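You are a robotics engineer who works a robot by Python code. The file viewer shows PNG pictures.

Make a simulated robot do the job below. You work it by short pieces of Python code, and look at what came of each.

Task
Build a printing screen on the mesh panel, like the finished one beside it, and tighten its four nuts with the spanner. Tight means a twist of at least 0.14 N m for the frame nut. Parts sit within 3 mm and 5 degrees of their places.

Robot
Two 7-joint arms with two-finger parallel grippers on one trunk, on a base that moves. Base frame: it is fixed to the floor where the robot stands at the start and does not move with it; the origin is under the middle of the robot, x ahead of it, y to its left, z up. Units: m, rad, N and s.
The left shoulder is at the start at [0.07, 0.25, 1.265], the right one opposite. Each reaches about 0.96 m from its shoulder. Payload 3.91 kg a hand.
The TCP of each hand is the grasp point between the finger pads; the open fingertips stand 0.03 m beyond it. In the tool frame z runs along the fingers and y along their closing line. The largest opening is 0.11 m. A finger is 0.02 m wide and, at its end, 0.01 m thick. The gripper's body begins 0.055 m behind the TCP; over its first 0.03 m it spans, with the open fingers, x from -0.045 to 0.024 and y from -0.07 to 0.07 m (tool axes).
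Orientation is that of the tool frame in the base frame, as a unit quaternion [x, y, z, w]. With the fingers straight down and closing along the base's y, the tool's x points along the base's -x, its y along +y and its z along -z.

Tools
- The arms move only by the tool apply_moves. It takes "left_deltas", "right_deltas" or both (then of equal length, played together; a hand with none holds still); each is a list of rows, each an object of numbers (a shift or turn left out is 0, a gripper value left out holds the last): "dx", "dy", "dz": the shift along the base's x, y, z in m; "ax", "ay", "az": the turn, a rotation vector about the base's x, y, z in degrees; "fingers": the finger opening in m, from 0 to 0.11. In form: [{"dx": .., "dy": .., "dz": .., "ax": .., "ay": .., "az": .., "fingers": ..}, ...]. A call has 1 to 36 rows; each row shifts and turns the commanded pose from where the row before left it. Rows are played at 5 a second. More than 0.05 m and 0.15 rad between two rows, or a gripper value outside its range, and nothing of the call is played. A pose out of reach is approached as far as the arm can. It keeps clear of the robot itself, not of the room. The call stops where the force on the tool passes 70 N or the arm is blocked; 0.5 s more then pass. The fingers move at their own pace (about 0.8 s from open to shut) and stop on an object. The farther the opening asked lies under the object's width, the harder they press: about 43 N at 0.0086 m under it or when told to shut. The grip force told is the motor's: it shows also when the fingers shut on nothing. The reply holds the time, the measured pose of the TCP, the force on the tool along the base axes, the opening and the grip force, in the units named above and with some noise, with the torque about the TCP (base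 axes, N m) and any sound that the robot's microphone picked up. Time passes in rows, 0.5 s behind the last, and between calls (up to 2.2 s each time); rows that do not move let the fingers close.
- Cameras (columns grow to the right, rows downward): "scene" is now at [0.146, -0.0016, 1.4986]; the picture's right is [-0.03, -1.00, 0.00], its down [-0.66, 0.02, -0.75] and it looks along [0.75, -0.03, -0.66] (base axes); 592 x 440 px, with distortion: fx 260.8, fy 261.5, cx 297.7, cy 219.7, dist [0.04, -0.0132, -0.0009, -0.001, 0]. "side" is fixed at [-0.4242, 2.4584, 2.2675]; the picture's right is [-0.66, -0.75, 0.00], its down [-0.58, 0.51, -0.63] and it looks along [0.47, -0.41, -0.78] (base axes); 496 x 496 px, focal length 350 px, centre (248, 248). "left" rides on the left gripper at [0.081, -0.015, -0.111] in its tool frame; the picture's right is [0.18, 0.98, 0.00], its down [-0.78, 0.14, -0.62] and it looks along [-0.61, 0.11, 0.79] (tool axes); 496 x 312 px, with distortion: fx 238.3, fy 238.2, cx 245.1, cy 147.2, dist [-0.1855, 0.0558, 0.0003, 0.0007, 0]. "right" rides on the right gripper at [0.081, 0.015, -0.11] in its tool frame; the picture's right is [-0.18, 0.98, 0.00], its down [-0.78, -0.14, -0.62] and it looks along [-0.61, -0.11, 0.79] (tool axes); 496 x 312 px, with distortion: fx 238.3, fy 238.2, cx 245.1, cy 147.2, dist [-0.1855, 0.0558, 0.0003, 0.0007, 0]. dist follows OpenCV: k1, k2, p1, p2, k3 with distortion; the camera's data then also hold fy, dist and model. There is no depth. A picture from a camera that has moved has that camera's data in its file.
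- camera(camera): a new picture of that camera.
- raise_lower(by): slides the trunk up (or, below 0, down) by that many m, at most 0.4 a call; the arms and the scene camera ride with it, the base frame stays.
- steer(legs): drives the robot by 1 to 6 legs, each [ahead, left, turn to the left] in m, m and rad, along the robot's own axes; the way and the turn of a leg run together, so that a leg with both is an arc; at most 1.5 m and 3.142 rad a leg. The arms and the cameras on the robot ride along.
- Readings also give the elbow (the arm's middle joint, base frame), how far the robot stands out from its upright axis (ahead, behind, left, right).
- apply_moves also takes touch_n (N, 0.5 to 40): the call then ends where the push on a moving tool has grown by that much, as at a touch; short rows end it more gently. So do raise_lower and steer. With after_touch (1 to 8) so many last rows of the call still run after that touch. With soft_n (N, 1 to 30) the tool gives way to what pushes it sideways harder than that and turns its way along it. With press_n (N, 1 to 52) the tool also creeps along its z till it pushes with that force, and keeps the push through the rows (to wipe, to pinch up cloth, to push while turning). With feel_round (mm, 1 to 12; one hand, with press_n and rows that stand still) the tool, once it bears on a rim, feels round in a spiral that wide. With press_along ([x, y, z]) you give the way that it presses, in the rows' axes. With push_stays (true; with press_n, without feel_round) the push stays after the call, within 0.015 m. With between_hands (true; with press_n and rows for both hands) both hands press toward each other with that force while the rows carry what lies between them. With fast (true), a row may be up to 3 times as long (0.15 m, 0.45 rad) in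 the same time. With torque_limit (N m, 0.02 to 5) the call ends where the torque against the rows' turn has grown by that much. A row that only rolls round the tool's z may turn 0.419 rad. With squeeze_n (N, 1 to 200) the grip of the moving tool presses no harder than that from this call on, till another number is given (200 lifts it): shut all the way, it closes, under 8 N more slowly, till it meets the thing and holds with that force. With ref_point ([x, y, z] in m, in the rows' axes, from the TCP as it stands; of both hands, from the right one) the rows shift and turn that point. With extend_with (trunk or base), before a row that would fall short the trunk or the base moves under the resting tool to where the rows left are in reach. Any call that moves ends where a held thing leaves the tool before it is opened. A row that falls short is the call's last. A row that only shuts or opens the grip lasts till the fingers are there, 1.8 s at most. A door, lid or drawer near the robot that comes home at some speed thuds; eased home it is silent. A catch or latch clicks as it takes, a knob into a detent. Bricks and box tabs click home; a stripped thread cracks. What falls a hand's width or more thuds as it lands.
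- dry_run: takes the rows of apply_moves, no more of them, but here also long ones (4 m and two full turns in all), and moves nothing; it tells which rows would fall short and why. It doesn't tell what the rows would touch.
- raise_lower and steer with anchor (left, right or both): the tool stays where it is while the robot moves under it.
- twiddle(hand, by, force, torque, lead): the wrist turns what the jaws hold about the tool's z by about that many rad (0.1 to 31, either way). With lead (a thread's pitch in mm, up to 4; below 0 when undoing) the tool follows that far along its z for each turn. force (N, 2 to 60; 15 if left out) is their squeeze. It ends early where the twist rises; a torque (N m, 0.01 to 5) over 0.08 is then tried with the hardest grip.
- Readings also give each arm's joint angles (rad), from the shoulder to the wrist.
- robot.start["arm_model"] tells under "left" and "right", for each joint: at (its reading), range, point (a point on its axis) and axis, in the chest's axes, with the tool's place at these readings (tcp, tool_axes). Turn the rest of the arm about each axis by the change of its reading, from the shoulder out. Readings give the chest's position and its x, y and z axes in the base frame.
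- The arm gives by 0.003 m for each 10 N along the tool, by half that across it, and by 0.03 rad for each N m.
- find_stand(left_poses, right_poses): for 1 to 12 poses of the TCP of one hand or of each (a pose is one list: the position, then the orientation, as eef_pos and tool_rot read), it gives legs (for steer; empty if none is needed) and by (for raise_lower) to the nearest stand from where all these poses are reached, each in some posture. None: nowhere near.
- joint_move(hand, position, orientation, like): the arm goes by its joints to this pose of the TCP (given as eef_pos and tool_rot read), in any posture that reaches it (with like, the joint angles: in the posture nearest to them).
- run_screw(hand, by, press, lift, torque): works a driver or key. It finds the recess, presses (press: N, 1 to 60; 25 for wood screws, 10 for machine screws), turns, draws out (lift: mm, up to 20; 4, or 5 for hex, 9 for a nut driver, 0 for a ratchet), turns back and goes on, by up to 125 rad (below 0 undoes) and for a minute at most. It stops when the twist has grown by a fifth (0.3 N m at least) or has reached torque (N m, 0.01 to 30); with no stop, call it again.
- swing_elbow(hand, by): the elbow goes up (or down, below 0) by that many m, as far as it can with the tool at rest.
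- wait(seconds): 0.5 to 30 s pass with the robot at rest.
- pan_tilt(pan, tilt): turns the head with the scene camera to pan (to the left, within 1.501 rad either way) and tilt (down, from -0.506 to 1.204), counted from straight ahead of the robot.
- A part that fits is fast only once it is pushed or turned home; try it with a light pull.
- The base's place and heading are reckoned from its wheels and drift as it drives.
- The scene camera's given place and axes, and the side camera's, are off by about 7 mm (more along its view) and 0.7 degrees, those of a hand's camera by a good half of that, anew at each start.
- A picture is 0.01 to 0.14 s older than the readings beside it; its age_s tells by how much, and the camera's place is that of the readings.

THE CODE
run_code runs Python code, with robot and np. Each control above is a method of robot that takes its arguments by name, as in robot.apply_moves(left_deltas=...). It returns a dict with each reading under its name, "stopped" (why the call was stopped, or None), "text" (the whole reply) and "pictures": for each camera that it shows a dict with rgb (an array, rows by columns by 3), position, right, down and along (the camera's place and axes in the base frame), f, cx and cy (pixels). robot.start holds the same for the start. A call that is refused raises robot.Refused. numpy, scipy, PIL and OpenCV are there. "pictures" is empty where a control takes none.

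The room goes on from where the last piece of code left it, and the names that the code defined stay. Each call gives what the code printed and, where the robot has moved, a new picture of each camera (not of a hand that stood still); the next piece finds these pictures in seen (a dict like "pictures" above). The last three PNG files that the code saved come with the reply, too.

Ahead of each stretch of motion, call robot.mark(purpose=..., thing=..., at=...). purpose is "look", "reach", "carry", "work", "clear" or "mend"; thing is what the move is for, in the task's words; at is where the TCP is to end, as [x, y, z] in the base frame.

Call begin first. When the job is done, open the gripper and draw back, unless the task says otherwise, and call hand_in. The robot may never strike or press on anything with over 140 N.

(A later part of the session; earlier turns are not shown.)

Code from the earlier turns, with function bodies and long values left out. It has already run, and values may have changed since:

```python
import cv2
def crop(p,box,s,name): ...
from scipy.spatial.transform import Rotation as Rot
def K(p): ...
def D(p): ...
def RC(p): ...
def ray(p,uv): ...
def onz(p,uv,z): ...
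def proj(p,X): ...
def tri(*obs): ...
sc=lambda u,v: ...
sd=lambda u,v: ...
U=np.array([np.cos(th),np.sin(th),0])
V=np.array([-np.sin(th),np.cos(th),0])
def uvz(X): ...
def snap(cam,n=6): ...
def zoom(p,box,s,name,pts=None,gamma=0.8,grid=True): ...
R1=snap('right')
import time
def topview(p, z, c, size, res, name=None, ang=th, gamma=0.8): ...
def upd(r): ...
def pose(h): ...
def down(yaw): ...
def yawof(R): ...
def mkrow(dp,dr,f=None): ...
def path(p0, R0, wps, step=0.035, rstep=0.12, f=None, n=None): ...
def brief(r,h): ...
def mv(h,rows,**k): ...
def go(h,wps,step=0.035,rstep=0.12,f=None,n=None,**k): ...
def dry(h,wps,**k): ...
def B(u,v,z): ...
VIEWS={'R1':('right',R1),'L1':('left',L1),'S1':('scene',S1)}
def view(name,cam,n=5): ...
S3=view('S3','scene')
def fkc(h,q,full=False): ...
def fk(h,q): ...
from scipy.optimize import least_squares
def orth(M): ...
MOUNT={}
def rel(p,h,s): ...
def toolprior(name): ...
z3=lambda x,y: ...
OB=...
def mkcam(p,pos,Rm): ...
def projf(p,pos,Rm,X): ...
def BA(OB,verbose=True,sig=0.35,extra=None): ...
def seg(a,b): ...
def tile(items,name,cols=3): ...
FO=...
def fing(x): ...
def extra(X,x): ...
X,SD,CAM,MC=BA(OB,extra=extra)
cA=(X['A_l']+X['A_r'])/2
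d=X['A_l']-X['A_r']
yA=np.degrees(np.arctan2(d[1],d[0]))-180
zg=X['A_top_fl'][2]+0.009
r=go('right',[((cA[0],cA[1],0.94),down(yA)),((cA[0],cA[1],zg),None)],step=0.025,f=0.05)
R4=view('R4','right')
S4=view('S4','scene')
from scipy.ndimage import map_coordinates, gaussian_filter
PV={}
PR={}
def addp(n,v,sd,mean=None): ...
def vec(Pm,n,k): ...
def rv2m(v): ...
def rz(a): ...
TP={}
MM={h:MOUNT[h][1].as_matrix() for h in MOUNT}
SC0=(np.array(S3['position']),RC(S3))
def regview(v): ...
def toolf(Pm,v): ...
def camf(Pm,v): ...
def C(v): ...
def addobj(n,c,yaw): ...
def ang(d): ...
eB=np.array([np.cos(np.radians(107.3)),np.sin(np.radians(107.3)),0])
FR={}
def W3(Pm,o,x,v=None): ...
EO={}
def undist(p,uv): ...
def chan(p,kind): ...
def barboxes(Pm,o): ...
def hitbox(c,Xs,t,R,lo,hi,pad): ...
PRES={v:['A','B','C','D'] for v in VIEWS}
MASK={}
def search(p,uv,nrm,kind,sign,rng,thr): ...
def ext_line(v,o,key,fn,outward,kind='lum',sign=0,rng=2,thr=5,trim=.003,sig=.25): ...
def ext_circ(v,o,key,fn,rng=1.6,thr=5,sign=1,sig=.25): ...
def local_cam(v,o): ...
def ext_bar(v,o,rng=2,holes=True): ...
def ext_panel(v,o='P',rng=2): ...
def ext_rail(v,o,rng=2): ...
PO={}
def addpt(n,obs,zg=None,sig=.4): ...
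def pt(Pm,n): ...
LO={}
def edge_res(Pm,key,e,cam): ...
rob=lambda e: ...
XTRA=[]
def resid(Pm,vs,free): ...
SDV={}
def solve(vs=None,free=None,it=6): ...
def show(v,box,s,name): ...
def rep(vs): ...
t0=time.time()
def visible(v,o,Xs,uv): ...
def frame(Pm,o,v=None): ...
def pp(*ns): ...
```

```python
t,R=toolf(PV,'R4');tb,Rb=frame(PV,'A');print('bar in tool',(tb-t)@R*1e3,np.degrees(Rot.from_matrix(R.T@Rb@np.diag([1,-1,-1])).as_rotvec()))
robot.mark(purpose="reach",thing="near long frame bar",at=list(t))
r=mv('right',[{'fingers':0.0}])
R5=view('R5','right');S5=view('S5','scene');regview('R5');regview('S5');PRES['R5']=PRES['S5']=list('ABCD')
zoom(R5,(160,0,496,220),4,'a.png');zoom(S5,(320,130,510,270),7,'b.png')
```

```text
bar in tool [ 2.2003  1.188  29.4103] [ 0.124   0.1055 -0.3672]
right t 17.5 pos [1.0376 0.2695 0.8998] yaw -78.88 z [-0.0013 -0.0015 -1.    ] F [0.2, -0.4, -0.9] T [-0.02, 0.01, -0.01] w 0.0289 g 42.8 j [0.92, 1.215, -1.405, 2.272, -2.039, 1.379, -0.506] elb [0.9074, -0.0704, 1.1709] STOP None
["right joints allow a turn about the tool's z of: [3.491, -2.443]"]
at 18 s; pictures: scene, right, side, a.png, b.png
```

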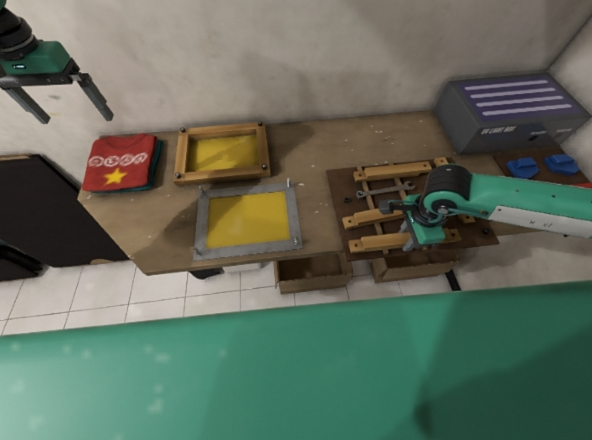

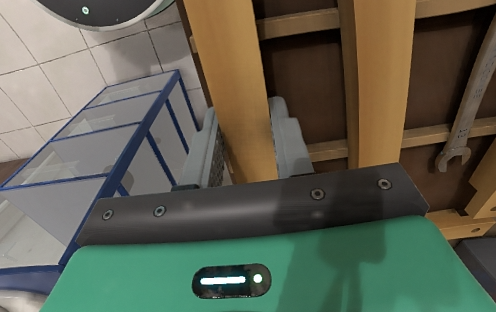

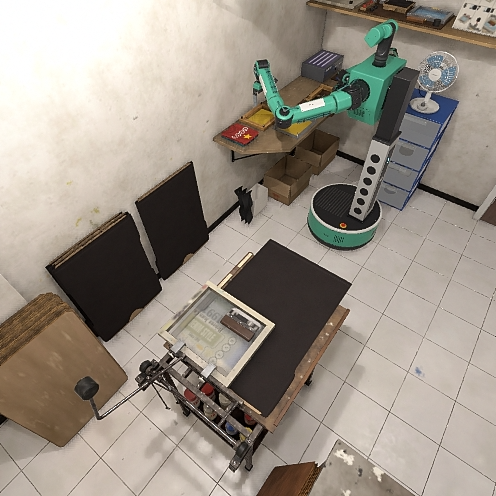

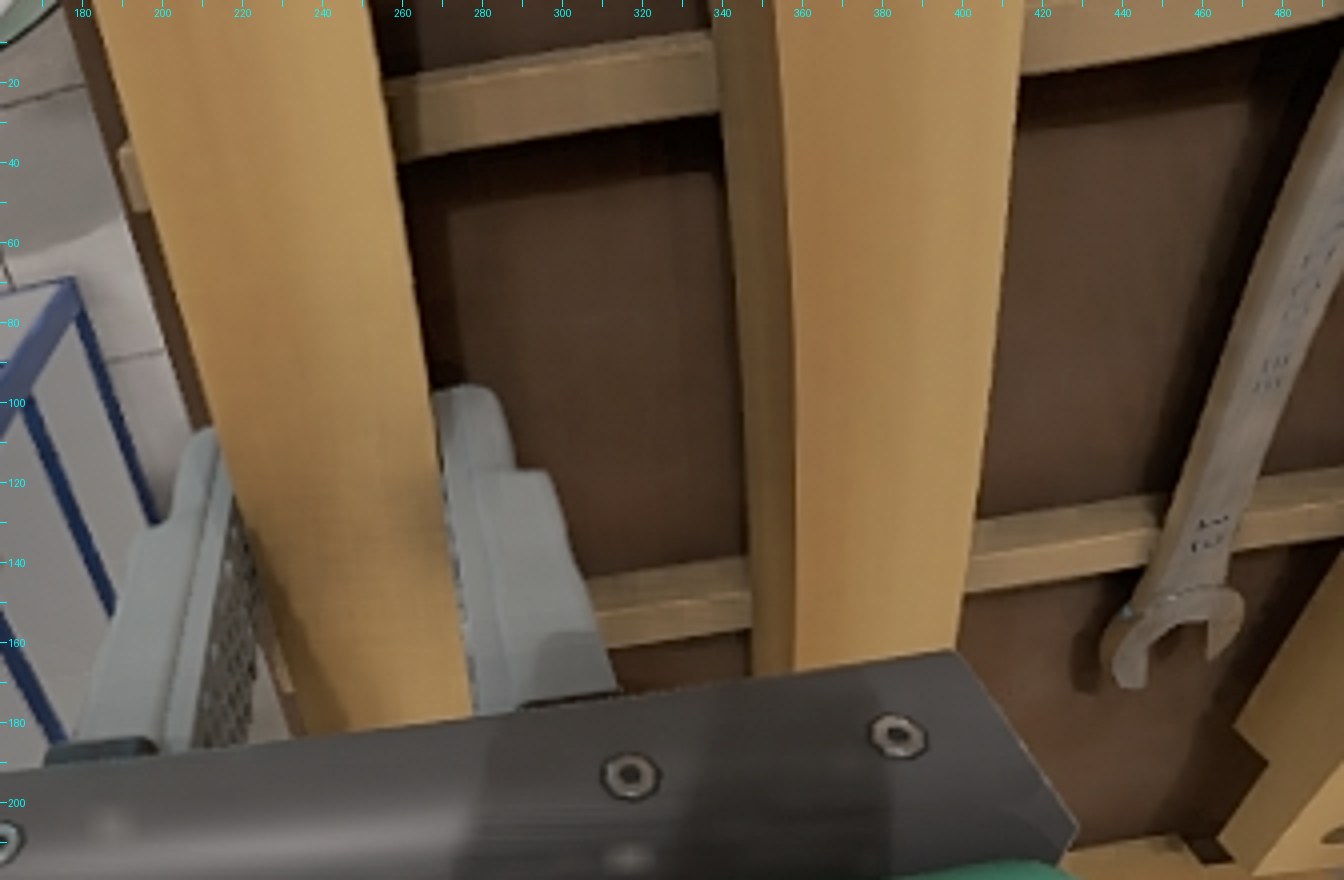

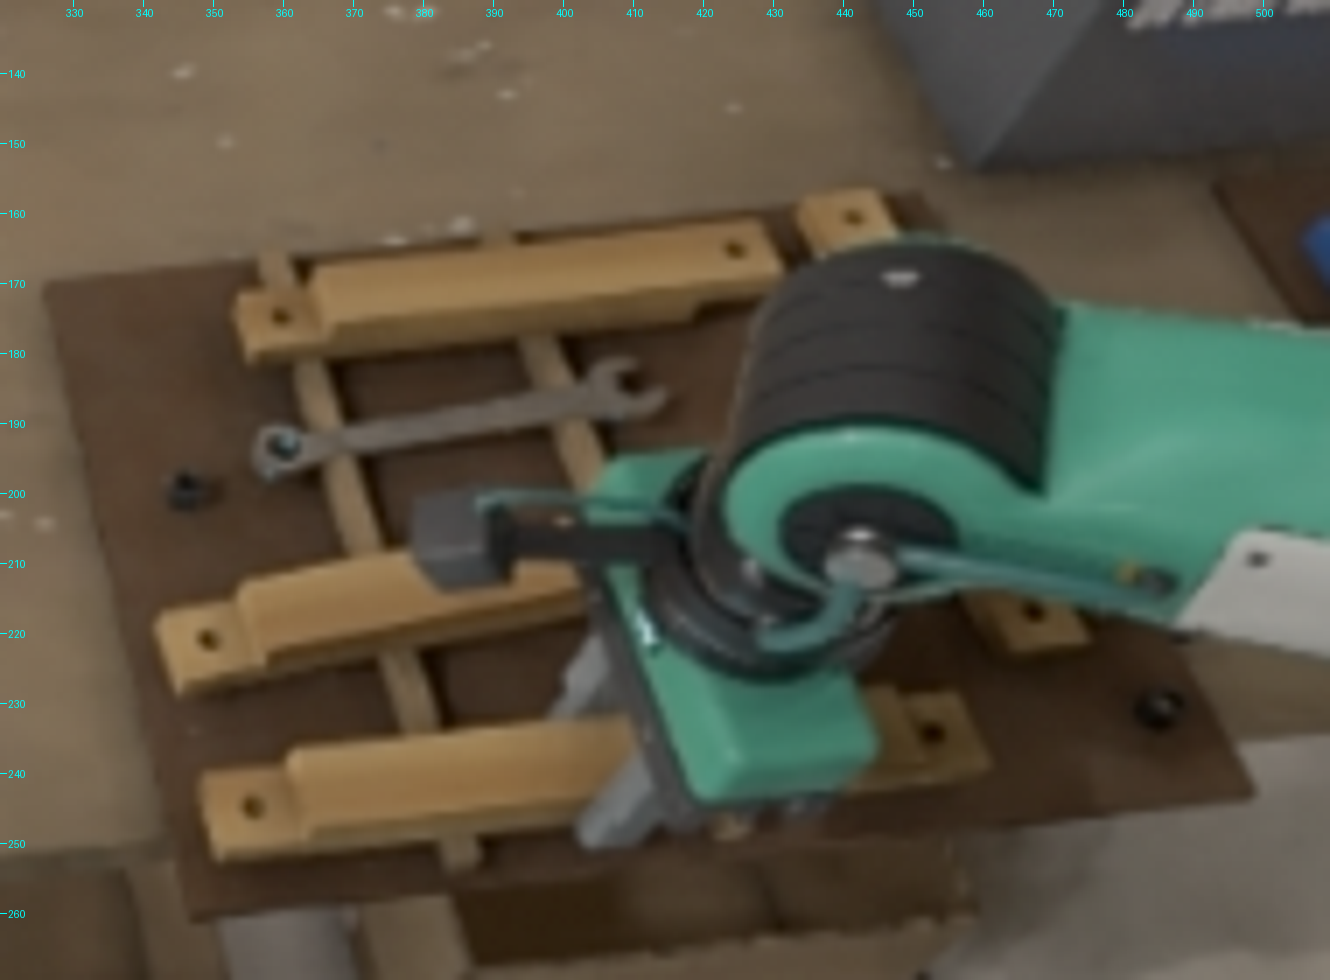

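```python
TV={}
FL=np.diag([1.,-1,-1])
def held(o,init,sd=(.003,.003,.003,.02,.02,.02),base=FL):
    for i in range(6): addp(f'h{o}{i}',init[i],sd[i])
    def fr(Pm,v):
        t,R=toolf(Pm,TV.get(v,v));x=vec(Pm,'h'+o,6);return t+R@x[:3],R@rv2m(x[3:])@base
    FR[o]=fr
def tie(o,o0,v,base=FL):
    def fn(Pm):
        t,R=toolf(Pm,v);tb,Rb=frame(Pm,o0);d=(tb-t)@R;x=vec(Pm,'h'+o,6);e=Rot.from_matrix(R.T@Rb@base.T).as_rotvec()
        return [(d[0]-x[0])/.00015,(d[2]-x[2])/.0004,(e[1]-x[4])/.002,x[3]/.003,x[1]/.0004,x[5]/.002]
    XTRA.append(fn)
held('Ah',[.0022,0,.0294,0,0,0]);tie('Ah','A','R4')
def addviews(vs,pres,hv=None,bars=(),panel=False,rails=False,rngs=(3,1.5),po='P'):
    for v in vs:
        if f'v{v}_0' not in PV: regview(v)
        PRES[v]=list(pres)
        if VIEWS[v][0]=='scene' and hv: TV[v]=hv
    for rng in rngs:
        for v in vs:
            for o in bars: ext_bar(v,o,rng)
            if panel: ext_panel(v,po,rng)
            if rails and VIEWS[v][0]!='scene':
                for o in 'QS': ext_rail(v,o,rng)
        solve(it=4)
    rep(vs)
MASK['S5']=MASK['S4']
addviews(['R5','S5'],['Ah','B','C','D'],'R5',['Ah','B','C','D'],True,True,(1.5,))
pp(*[f'hAh{i}' for i in range(6)])
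tgt=W3(PV,'P',[0,PV['W']/2,0]);print(tgt)
p0,R0=pose('right');yw=np.degrees(PV['Pa'])-180
robot.mark(purpose="carry",thing="near long frame bar",at=[tgt[0],tgt[1],0.886])
w1=tgt-0.085*V+0.01*U
r=go('right',[(p0+[0,0.005,0.035],None),(p0+0.04*V+[0,0,0.06],None),((w1[0],w1[1],0.955),down(yw))],step=0.04)
R6=view('R6','right');S6=view('S6','scene')
zoom(R6,(160,0,496,220),4,'a.png');zoom(S6,(170,130,370,280),7,'b.png')
```

```text
cost 468
R5 [-0.36  0.13  0.46] [ 0.01 -0.01  0.03] Ah.side1:22:0.05/0.33 Ah.side-1:19:0.02/0.17 B.side1:34:-0.07/0.35 B.top1:33:0.16/0.16 B.side-1:33:-0.09/0.16 C.side-1:7:-0.07/0.11 C.top-1:6:0.59/0.13 C.end-1:6:-0.04/0.04 C.hole-1:24:0.08/0.25 D.side1:15:-0.02/0.07 D.end-1:5:-0.17/0.14 Q.r-1:27:0.04/0.13 S.r-1:26:-0.04/0.18
S5 [-0.01 -0.07 -0.05] [-0.01  0.01 -0.  ] Ah.side1:27:-0.14/0.12 Ah.top1:27:-0.08/0.47 Ah.end1:9:-0.03/0.07 Ah.side-1:26:0.03/0.09 Ah.end-1:10:-0.00/0.05 B.side1:17:0.02/0.12 B.top1:18:-0.09/0.08 B.end1:10:-0.02/0.13 B.side-1:18:0.10/0.09 C.end-1:10:0.05/0.13 D.side1:51:0.05/0.41 D.top1:51:-0.07/0.15 D.end1:9:0.13/0.14 D.side-1:51:0.02/0.13 D.end-1:4:-0.14/0.00 P.il1:71:0.00/0.07 P.is1:51:-0.01/0.13 P.il-1:71:0.01/0.13 P.is-1:51:0.01/0.08
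{'hAh0': (2.02, 0.39), 'hAh1': (0.04, 0.14), 'hAh2': (30.07, 0.57), 'hAh3': (0.26, 2.88), 'hAh4': (1.19, 1.91), 'hAh5': (-0.69, 1.64)}
[0.9934 0.665  0.8544]
right t 20.6 pos [1.0213 0.5854 0.9571] yaw -78.39 z [ 0.0084  0.0009 -1.    ] F [-0.1, -1.0, -0.5] T [0.02, 0.02, 0.02] w 0.029 g 42.8 j [1.105, 0.332, -1.428, 2.007, -1.991, 1.735, 0.007] elb [1.0739, 0.2198, 1.0965] STOP None
["right joints allow a turn about the tool's z of: [3.142, -3.142]"]
at 21 s; pictures: scene, right, side, a.png, b.png
```

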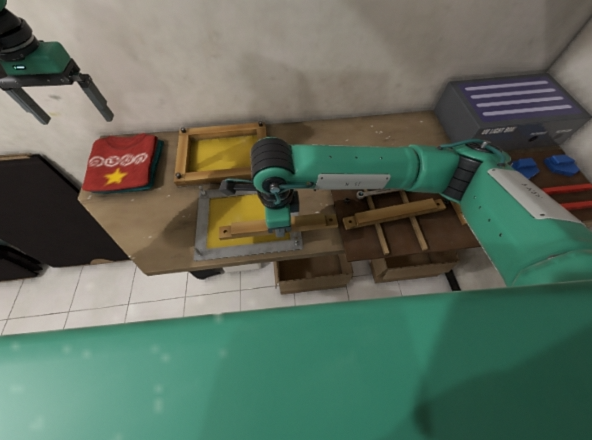

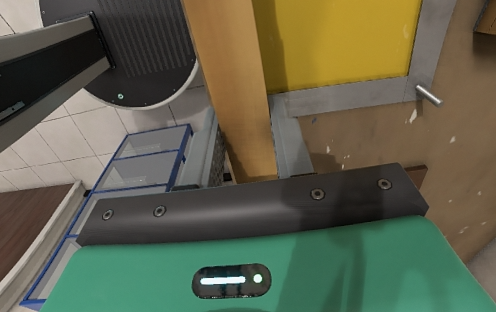

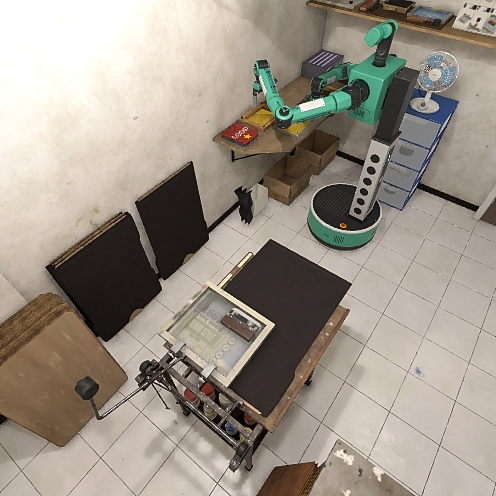

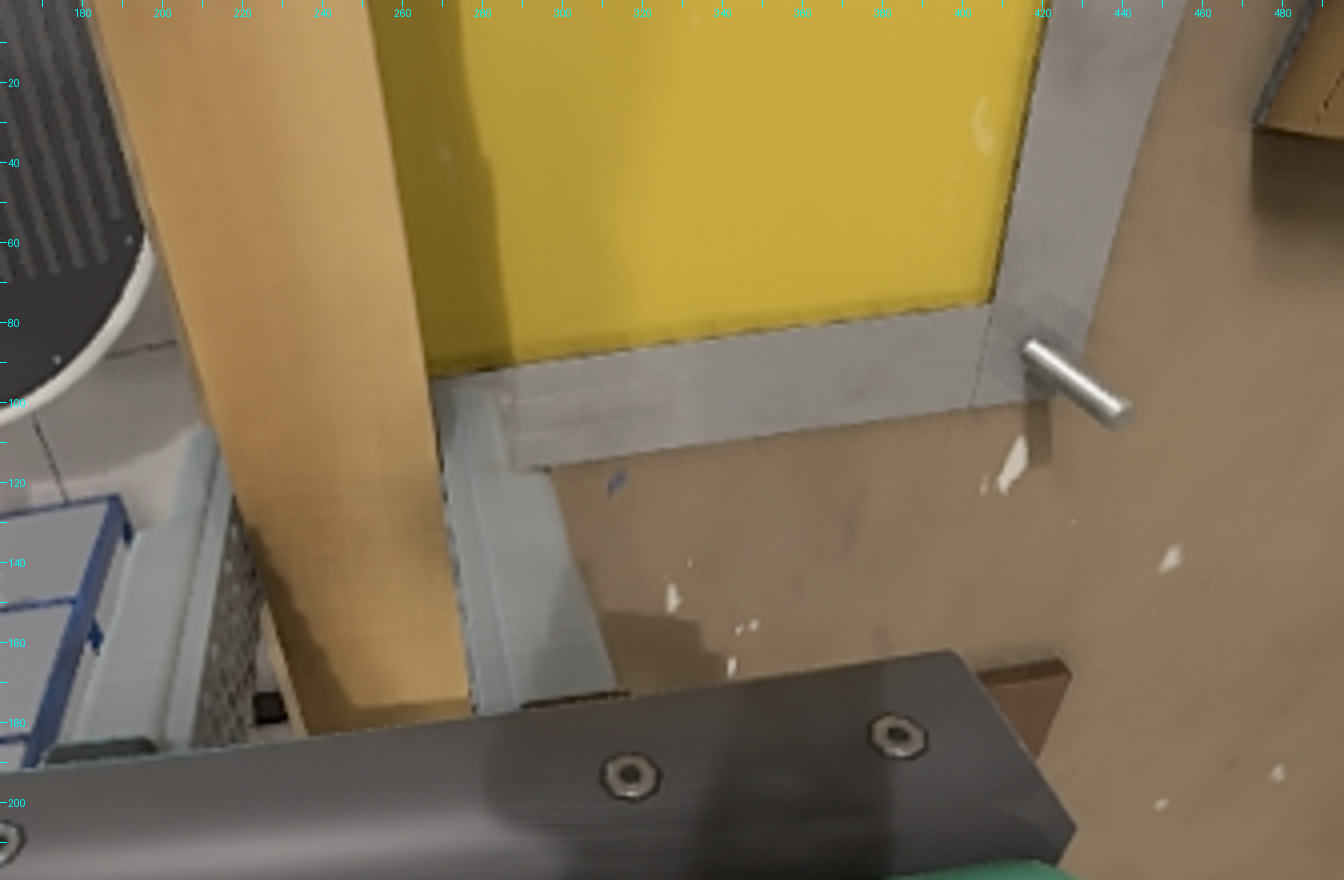

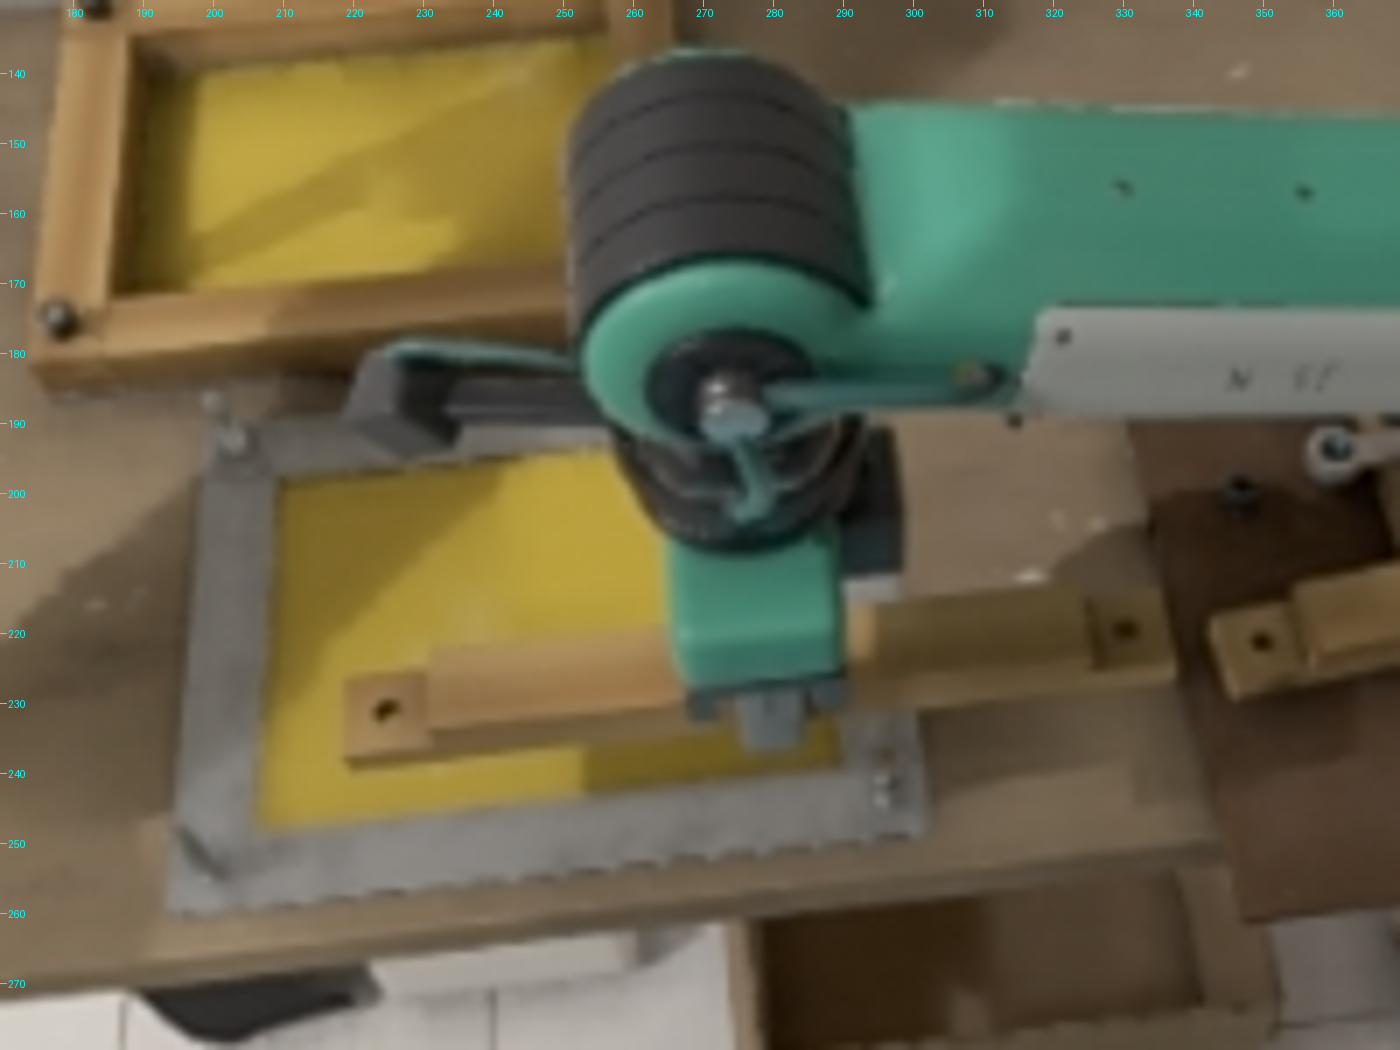

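```python
def ext_stud(v,o,sx,sy,z0=.003,rng=1.5,kind='red',thr=6,sign=1):
    cl=local_cam(v,o);c0=np.array([sx*PV['L']/2,sy*PV['W']/2,0]);d=(c0-cl)[:2];d/=np.linalg.norm(d);n=np.array([-d[1],d[0],0])
    for s in (1,-1):
        ext_line(v,o,f'st{sx}{sy}{s}',lambda Q,s=s,n=n:[np.array([sx*Q['L']/2,sy*Q['W']/2,z])+s*Q['rs']*n for z in (z0,.032)],s*n,kind,sign,rng,thr,trim=.001,sig=.3)
def speck(v,n,dark=False,w=6):
    p=VIEWS[v][1];X0=pt(PV,n);c,Rm=camf(PV,v);k=(X0-c)@Rm
    if k[2]<.05 or np.hypot(k[0],k[1])>1.4*k[2]: return
    uv=projf(p,c,Rm,X0[None])
    if not visible(v,'',X0[None],uv)[0]: return
    im,f=topview(C(v),X0[2],X0,(.028,.028),.0005);g=-(im[...,0].astype(float)-im[...,2]) if dark else im.astype(float)@[.2,.4,.4]
    g=g-np.median(g);m=g>g[20:36,20:36].max()*.4
    if g[20:36,20:36].max()<10: return
    from scipy.ndimage import label
    lb,_=label(m);i=np.unravel_index(g[20:36,20:36].argmax(),(16,16));m=lb==lb[i[0]+20,i[1]+20]
    if m[0].any() or m[-1].any() or m[:,0].any() or m[:,-1].any(): return
    yy,xx=np.nonzero(m);q=f(np.average(xx+.5,weights=g[m]),np.average(yy+.5,weights=g[m]))
    PO[n]['obs'][v]=projf(p,c,Rm,q[None])[0];PO[n]['sig']=.2
def specks(v,names=None):
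    for n in names or [n for n in PO if n.startswith('sp')]: speck(v,n,n=='sp_blue')
for n in list(PO):
    for v in list(PO[n]['obs']): speck(v,n,n=='sp_blue')
MASK['S6']=[[(215,176),(250,176),(250,130),(592,130),(592,300),(470,200),(300,192),(301,214),(292,238),(264,238),(262,208),(254,196),(215,196)]]
addviews(['R6','S6'],['Ah','B','C','D'],'R6',['Ah'],True,rngs=(3,))
specks('R6')
for v in ('R1','R2','R6'): ext_stud(v,'P',-1,-1)
LO[('R6','P','st_fr')]=(LO[('R2','P','st_fr')][0],(160+1121/4-.5,413/4-.5),.6)
addviews(['R6','S6'],['Ah','B','C','D'],'R6',['Ah'],True,rngs=(1.5,));rep(['R1','R2'])
pp('L','W','bw','bh','rh','rs','iw','zp','zb','dm','zr','hs');pp('Px','Py','Pa',*[f'hAh{i}' for i in range(6)]);pp(*[f'mright{i}' for i in range(6)])
def want(o,po,loc,rotloc,v):
    # base-frame shift and turn that take the held bar from its pose in view v to loc in the panel frame
    t,R=toolf(PV,v);tb,Rb=frame(PV,o,v);tp_,Rp=frame(PV,po);Rw=Rp@rotloc;dR=Rw@Rb.T
    t1=tp_+Rp@np.array(loc)+dR@(t-tb);return t1-t,Rot.from_matrix(dR).as_rotvec()
dp,dr=want('Ah','P',[0,PV['W']/2,PV['hs']+.008],np.eye(3),'R6');print(dp,np.degrees(dr))
rows=[mkrow(dp*w*[1,1,0]+dp*wz*np.array([0,0,1]),np.degrees(dr)*w) for w,wz in ((.35,.2),(.35,.3),(.22,.3),(.08,.2))]
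r=mv('right',rows)
R7=view('R7','right');S7=view('S7','scene')
zoom(R7,(160,0,496,220),4,'a.png');zoom(S7,(170,130,370,280),7,'b.png')
```

```text
cost 629
R6 [ 0.55 -1.45  1.02] [-0.01 -0.01  0.01] Ah.side1:26:-2.88/1.57 Ah.side-1:19:-0.11/0.09 P.il-1:22:0.45/0.11 P.is-1:41:-0.51/0.07
S6 [0.07 0.17 0.05] [ 0.05 -0.02  0.02] Ah.side1:17:-0.18/0.11 Ah.top1:46:-0.08/0.17 Ah.side-1:5:1.78/0.12 Ah.end-1:10:0.17/0.06 P.il1:71:0.01/0.10 P.is1:51:0.01/0.11 P.il-1:21:0.02/0.13
cost 564
R6 [ 0.5  -0.57  0.45] [-0.02 -0.02  0.02] P.st-1-11:5:0.07/0.19 P.st-1-1-1:5:0.07/0.39 Ah.side1:20:0.14/0.37 Ah.side-1:19:-0.12/0.10 P.il-1:21:0.02/0.10 P.is-1:41:-0.05/0.08
S6 [0.04 0.18 0.02] [ 0.05 -0.01  0.02] Ah.side1:17:-0.16/0.12 Ah.top1:46:-0.05/0.16 Ah.side-1:5:1.86/0.12 Ah.end-1:10:-0.06/0.05 P.il1:71:-0.01/0.10 P.is1:51:0.01/0.12 P.il-1:23:-0.04/0.12
R1 [-0.2  -0.07  0.35] [ 0.1  -0.06 -0.07] A.side1:55:0.04/0.13 A.end1:9:0.01/0.05 A.hole1:24:0.02/0.13 A.side-1:71:0.02/0.10 A.end-1:7:0.01/0.06 A.hole-1:15:-0.21/0.39 B.side1:65:-0.00/0.18 B.top1:71:0.12/0.12 B.end1:9:-0.11/0.10 B.hole1:24:-0.10/0.08 B.side-1:60:-0.13/0.09 B.end-1:9:-0.10/0.06 B.hole-1:15:-0.00/0.32 C.side1:51:-0.15/0.06 C.end1:10:-1.30/0.81 C.hole1:24:-0.08/0.60 C.side-1:51:-0.21/0.31 C.top-1:42:0.43/0.43 C.end-1:10:0.25/0.11 C.hole-1:24:-0.13/0.17 D.end1:10:0.12/0.05 D.hole1:24:-0.10/0.18 D.end-1:9:0.15/0.09 D.hole-1:12:-0.02/0.13 Q.r-1:14:-0.00/0.07 S.r-1:30:0.00/0.10 P.il1:71:0.00/0.08 P.is1:51:0.15/0.20 P.il-1:33:-0.11/0.17 P.is-1:51:-0.13/0.09 P.st-1-11:4:-0.09/0.13 P.st-1-1-1:5:-0.13/0.21
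R2 [-0.03  0.12  0.04] [0.03 0.01 0.01] A.side1:34:0.02/0.64 A.end1:9:-0.09/0.08 A.hole1:15:-0.01/0.13 A.side-1:47:0.00/0.06 B.side1:63:-0.02/0.34 B.top1:57:-0.01/0.08 B.end1:9:0.09/0.09 B.hole1:24:0.11/0.09 B.side-1:50:-0.03/0.08 D.side1:5:-0.03/0.05 Q.r-1:38:0.01/0.18 S.r-1:16:0.01/0.06 P.il-1:11:-0.02/0.11 P.is-1:16:-0.04/0.06 P.st-1-11:4:-0.07/0.10 P.st-1-1-1:5:0.04/0.12
{'L': (249.4, 0.46), 'W': (189.37, 0.37), 'bw': (29.94, 0.07), 'bh': (23.58, 0.09), 'rh': (4.44, 0.04), 'rs': (3.87, 0.06), 'iw': (30.32, 0.24), 'zp': (853.27, 0.76), 'zb': (850.42, 0.72), 'dm': (1.0, 0.39), 'zr': (870.23, 0.6), 'hs': (35.12, 0.64)}
{'Px': (1086.02, 0.58), 'Py': (684.81, 0.54), 'Pa': (101.447, 0.096), 'hAh0': (1.81, 0.33), 'hAh1': (-0.02, 0.13), 'hAh2': (30.54, 0.49), 'hAh3': (0.1, 2.85), 'hAh4': (0.52, 1.83), 'hAh5': (-1.37, 1.47)}
{'mright0': (-1.21, 0.28), 'mright1': (-0.85, 0.19), 'mright2': (-0.08, 0.37), 'mright3': (2.3, 0.84), 'mright4': (1.16, 0.96), 'mright5': (0.6, 1.44)}
[-0.0286  0.0799 -0.0307] [-0.1473  0.4357 -0.3401]
right t 22.4 pos [0.9932 0.664  0.9249] yaw -78.80 z [ 0.0034 -0.0054 -1.    ] F [-1.0, 0.0, -0.6] T [0.01, -0.02, 0.02] w 0.029 g 42.9 j [1.073, 0.12, -1.496, 1.833, -2.054, 1.707, 0.07] elb [1.0685, 0.301, 1.078] STOP None
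["right joints allow a turn about the tool's z of: [3.142, -3.142]"]
at 22 s; pictures: scene, right, side, a.png, b.png
```

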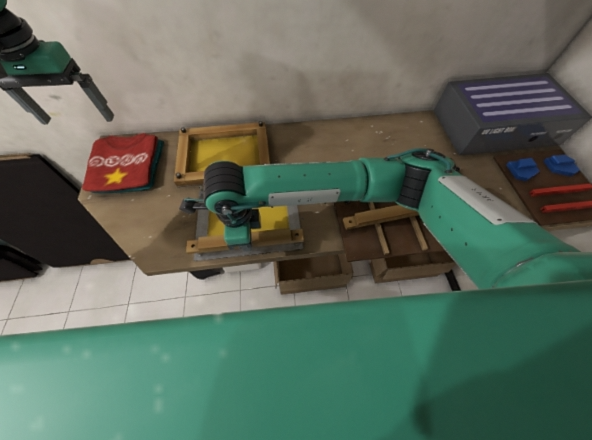

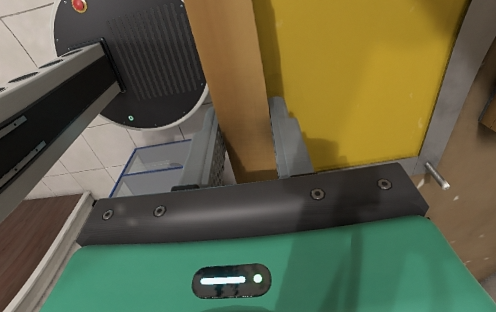

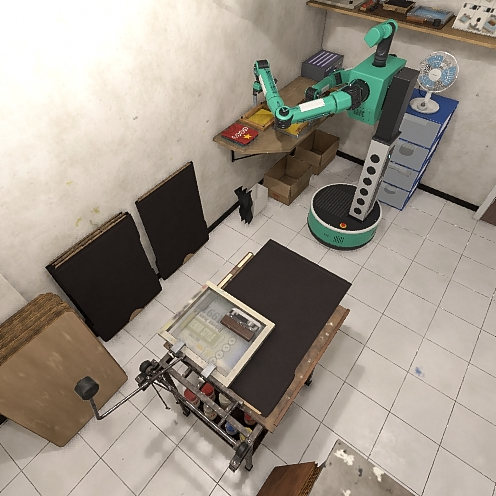

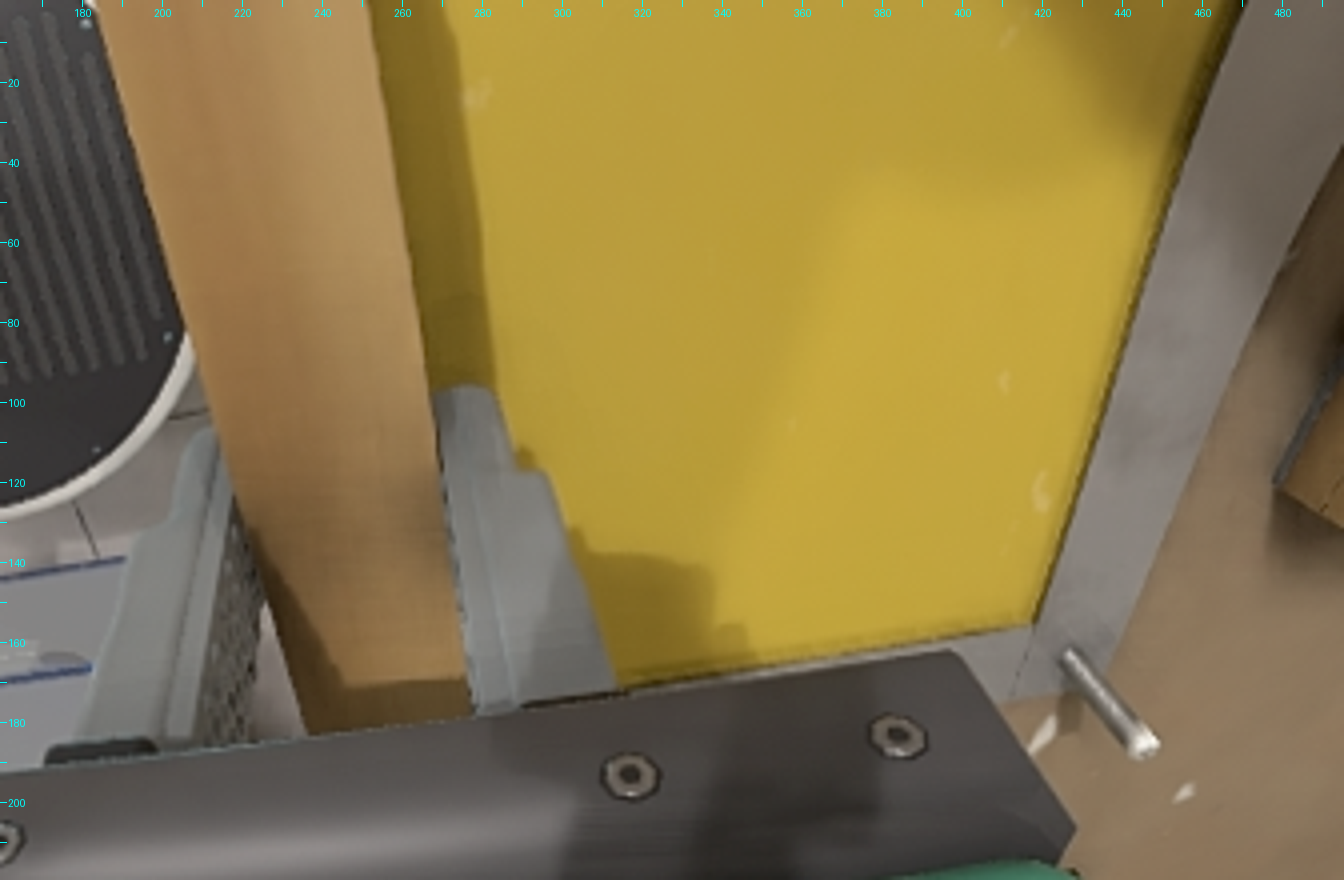

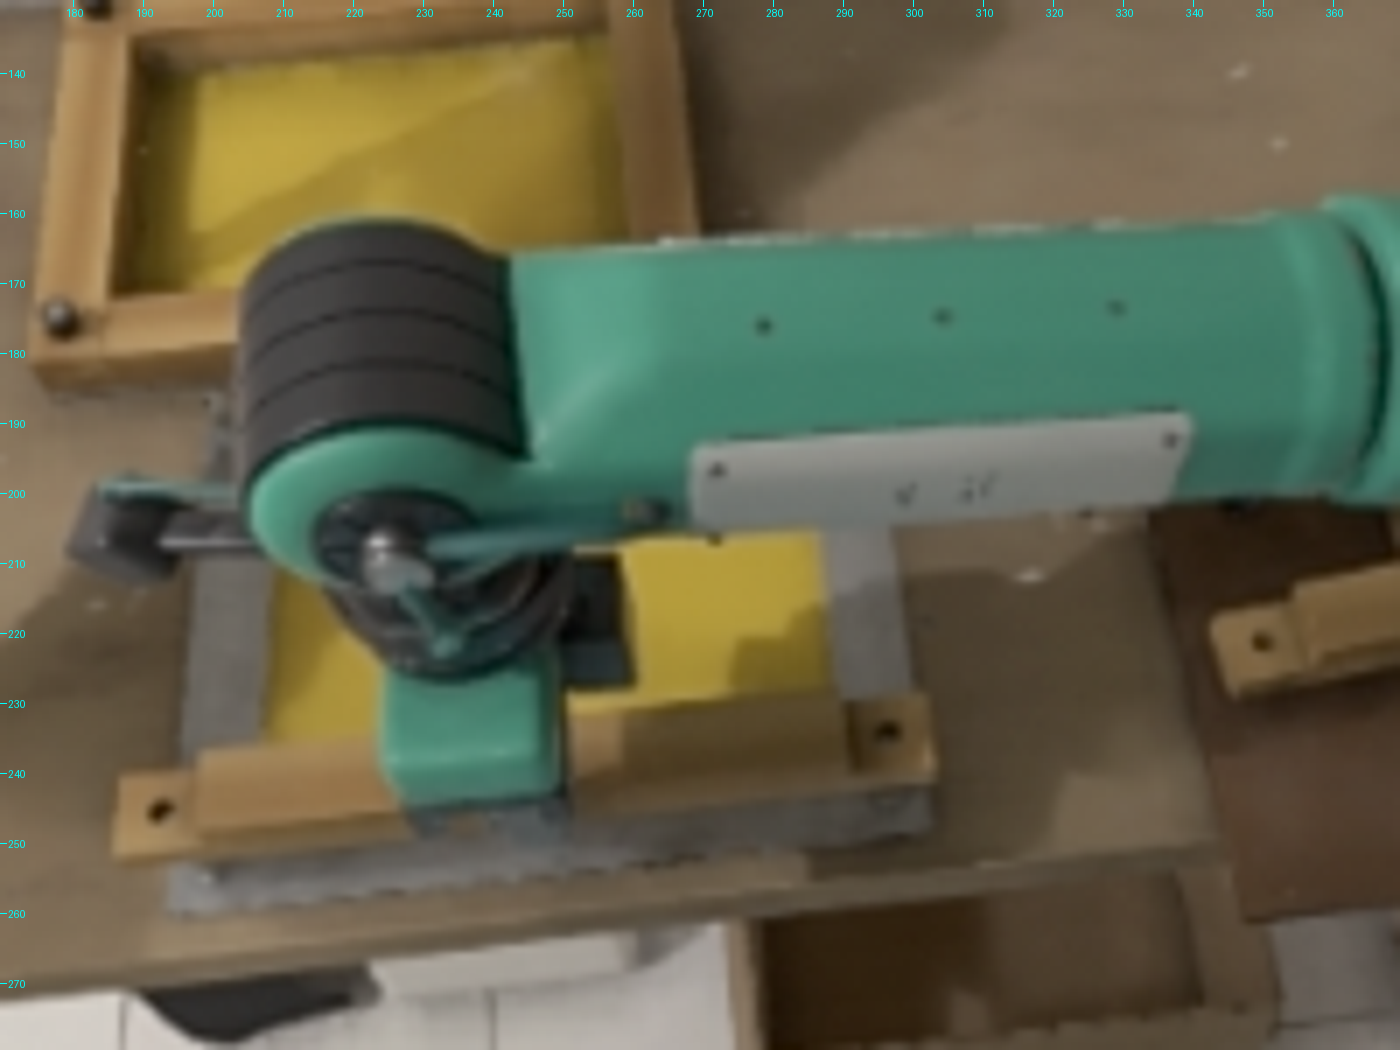

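```python
addp('ow',.030,.001);PR['dm']=(.0015,.001)
def ext_panel(v,o='P',rng=2):
    cl=local_cam(v,o)
    for s in (1,-1):
        k=1 if s*cl[1]<(PV['W']-PV['iw'])/2 else 0
        ext_line(v,o,f'il{s}',lambda Q,s=s,k=k:[[-.107,s*(Q['W']-Q['iw'])/2,-k*Q['dm']],[.107,s*(Q['W']-Q['iw'])/2,-k*Q['dm']]],[0,s,0],'yel',-1,rng,10,sig=.4 if k else .25)
        k=1 if s*cl[0]<(PV['L']-PV['iw'])/2 else 0
        ext_line(v,o,f'is{s}',lambda Q,s=s,k=k:[[s*(Q['L']-Q['iw'])/2,-.077,-k*Q['dm']],[s*(Q['L']-Q['iw'])/2,.077,-k*Q['dm']]],[s,0,0],'yel',-1,rng,10,sig=.4 if k else .25)
        if s*cl[1]<(PV['W']+PV['ow'])/2: ext_line(v,o,f'ol{s}',lambda Q,s=s:[[-.135,s*(Q['W']+Q['ow'])/2,0],[.135,s*(Q['W']+Q['ow'])/2,0]],[0,s,0],'red',1,rng,5)
        if s*cl[0]<(PV['L']+PV['ow'])/2: ext_line(v,o,f'os{s}',lambda Q,s=s:[[s*(Q['L']+Q['ow'])/2,-.105,0],[s*(Q['L']+Q['ow'])/2,.105,0]],[s,0,0],'red',1,rng,5)
MASK['S7']=[[(175,195),(200,190),(205,155),(592,140),(592,300),(470,200),(340,206),(262,209),(262,230),(252,230),(252,252),(222,252),(221,222),(210,212),(175,215)]]
for v in ('R1','R2','R6','L1','S1','S3','S4','S5','S6'): ext_panel(v,rng=1.5)
addviews(['R7','S7'],['Ah','B','C','D'],'R7',['Ah'],True,rngs=(2.5,))
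specks('R7');ext_stud('R7','P',-1,-1)
LO[('R7','P','st_fr')]=(LO[('R2','P','st_fr')][0],(160+1145/4-.5,744/4-.5),.6)
addviews(['R7','S7'],['Ah','B','C','D'],'R7',['Ah'],True,rngs=(1.5,));rep(['R6'])
pp('L','W','bw','bh','rh','rs','iw','ow','zp','zb','dm','zr','hs');pp('Px','Py','Pa',*[f'hAh{i}' for i in range(6)]);pp(*[f'mright{i}' for i in range(6)])
def holeerr(Pm,o,po,v,pairs):
    tp_,Rp=frame(Pm,po);Ln=Pm['L' if o[0] in 'AB' else 'W']
    return np.array([(W3(Pm,o,[s*Ln/2,0,Pm['bh'] if o[0]=='B' else 0],v)-tp_)@Rp-[sx*Pm['L']/2,sy*Pm['W']/2,Pm['hs']] for s,sx,sy in pairs])
def withsd(fn,free,cov):
    y=fn(PV);J=[]
    for n in free:
        Q=dict(PV);Q[n]+=1e-6;J.append((fn(Q)-y).ravel()/1e-6)
    J=np.array(J).T;return y,np.sqrt(np.diag(J@cov@J.T)).reshape(y.shape)
free,cov=solve(it=3)
y,s=withsd(lambda Q:holeerr(Q,'Ah','P','R7',[(1,1,1),(-1,-1,1)]),free,cov);print(y*1e3,s*1e3)
dp,dr=want('Ah','P',[0,PV['W']/2,PV['hs']+.002],np.eye(3),'R7');print(dp*1e3,np.degrees(dr))
show('R7',(160,0,496,220),4,'a.png');show('S7',(170,180,330,280),8,'b.png')
```

```text
cost 724
R7 [ 0.27 -0.1   0.12] [-0.01 -0.02 -0.  ] Ah.side1:26:0.01/0.83 Ah.side-1:19:0.00/0.16 P.il-1:42:0.05/0.15 P.ol-1:36:-0.06/0.19
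S7 [-0.11  0.19  0.02] [0.05 0.02 0.04] Ah.side1:36:0.01/0.13 Ah.top1:32:-0.02/0.55 Ah.end1:10:-0.02/0.10 Ah.side-1:16:0.07/1.11 Ah.end-1:10:0.06/0.11 P.is1:24:-0.25/0.12 P.os1:25:0.04/0.24 P.is-1:20:0.12/0.10 P.os-1:6:-0.07/0.17
cost 695
R7 [ 0.47  0.05 -0.14] [ 0.01 -0.    0.02] P.st-1-11:6:0.12/0.13 P.st-1-1-1:5:0.01/0.17 Ah.side1:25:-0.01/0.72 Ah.side-1:19:-0.00/0.16 P.il-1:41:0.05/0.15 P.ol-1:36:-0.13/0.20
S7 [-0.07  0.22  0.03] [0.05 0.01 0.04] Ah.side1:37:0.01/0.12 Ah.top1:32:0.01/0.37 Ah.end1:10:-0.01/0.11 Ah.side-1:9:0.02/0.05 Ah.end-1:9:-0.09/0.11 P.is1:24:-0.18/0.11 P.os1:25:0.12/0.24 P.is-1:20:0.11/0.11 P.os-1:5:0.01/0.15
R6 [ 0.16 -0.49  0.61] [-0.04 -0.04  0.01] P.st-1-11:5:0.06/0.19 P.st-1-1-1:5:0.14/0.40 Ah.side1:20:0.15/0.36 Ah.side-1:19:-0.11/0.11 P.il-1:21:0.17/0.10 P.is-1:41:-0.18/0.07 P.ol-1:28:-0.10/0.15 P.os-1:44:0.12/0.14
{'L': (249.59, 0.37), 'W': (189.43, 0.31), 'bw': (29.94, 0.06), 'bh': (23.6, 0.08), 'rh': (4.44, 0.04), 'rs': (3.85, 0.05), 'iw': (30.47, 0.2), 'ow': (31.1, 0.27), 'zp': (852.54, 0.63), 'zb': (850.34, 0.63), 'dm': (0.65, 0.24), 'zr': (870.33, 0.55), 'hs': (35.51, 0.5)}
{'Px': (1085.89, 0.45), 'Py': (684.8, 0.44), 'Pa': (101.471, 0.08), 'hAh0': (1.76, 0.31), 'hAh1': (-0.02, 0.13), 'hAh2': (30.54, 0.45), 'hAh3': (0.16, 2.82), 'hAh4': (0.67, 1.73), 'hAh5': (-1.22, 1.33)}
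{'mright0': (-1.12, 0.28), 'mright1': (-0.78, 0.18), 'mright2': (-0.06, 0.37), 'mright3': (2.99, 0.81), 'mright4': (0.59, 0.88), 'mright5': (0.22, 1.22)}
cost 695
[[-0.1342 -0.1926  5.6661]
 [-0.131   0.4688  6.7276]] [[0.285  0.435  0.669 ]
 [0.2857 0.3158 0.6579]]
[ 0.2216  0.0475 -4.2039] [0.2076 0.2031 0.1515]
at 22 s; pictures: a.png, b.png
```

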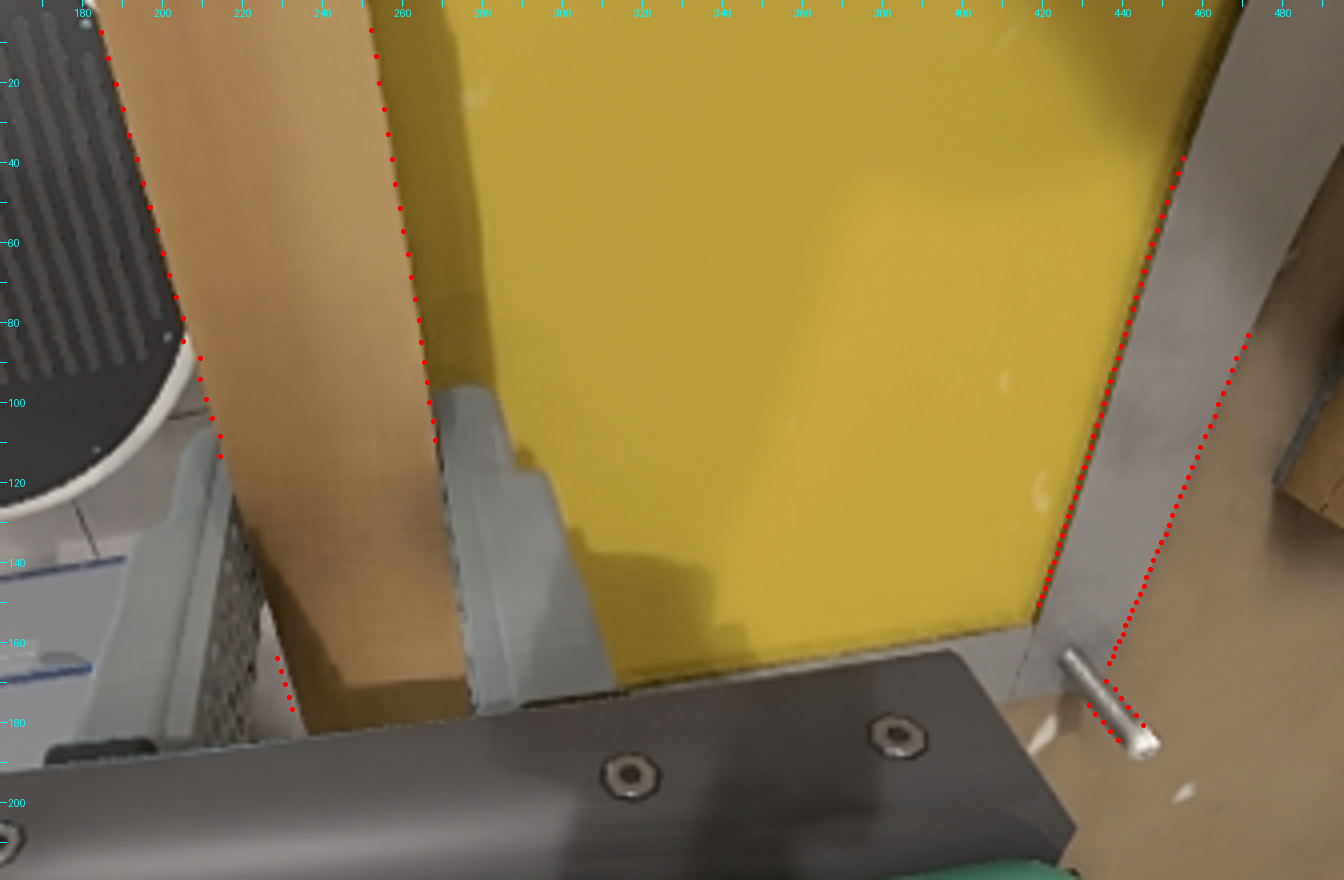

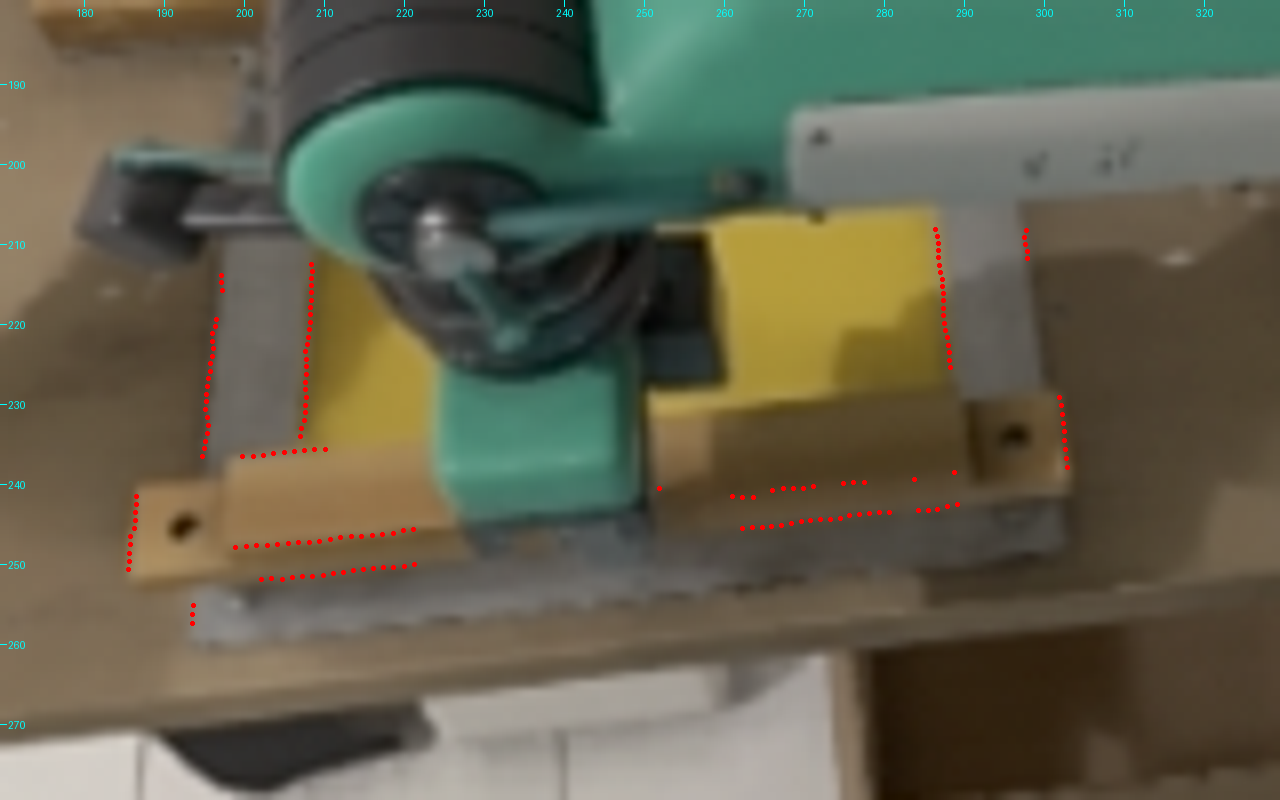

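```python
robot.mark(purpose="carry",thing="near long frame bar",at=[0.993,0.664,0.885])
rows=[mkrow(np.r_[dp[:2]/2,-.0015],np.degrees(dr)/2) for i in range(2)]+[mkrow([0,0,-.0013],[0,0,0]) for i in range(8)]
r=mv('right',rows,touch_n=3)
print(fk('right',r['right_joint angles'])[0]-fk('right',R7['st']['right_joint angles'])[0])
```

```text
right t 24.7 pos [0.9925 0.6648 0.9114] yaw -78.88 z [-0.0072  0.0007 -1.    ] F [-0.4, 0.4, -1.5] T [0.02, -0.03, 0.01] w 0.029 g 43.0 j [1.058, 0.126, -1.504, 1.82, -2.065, 1.682, 0.058] elb [1.0642, 0.3, 1.0697] STOP None
["right joints allow a turn about the tool's z of: [3.142, -3.142]"]
[ 0.0006  0.0003 -0.011 ]
at 25 s; pictures: scene, right, side
```

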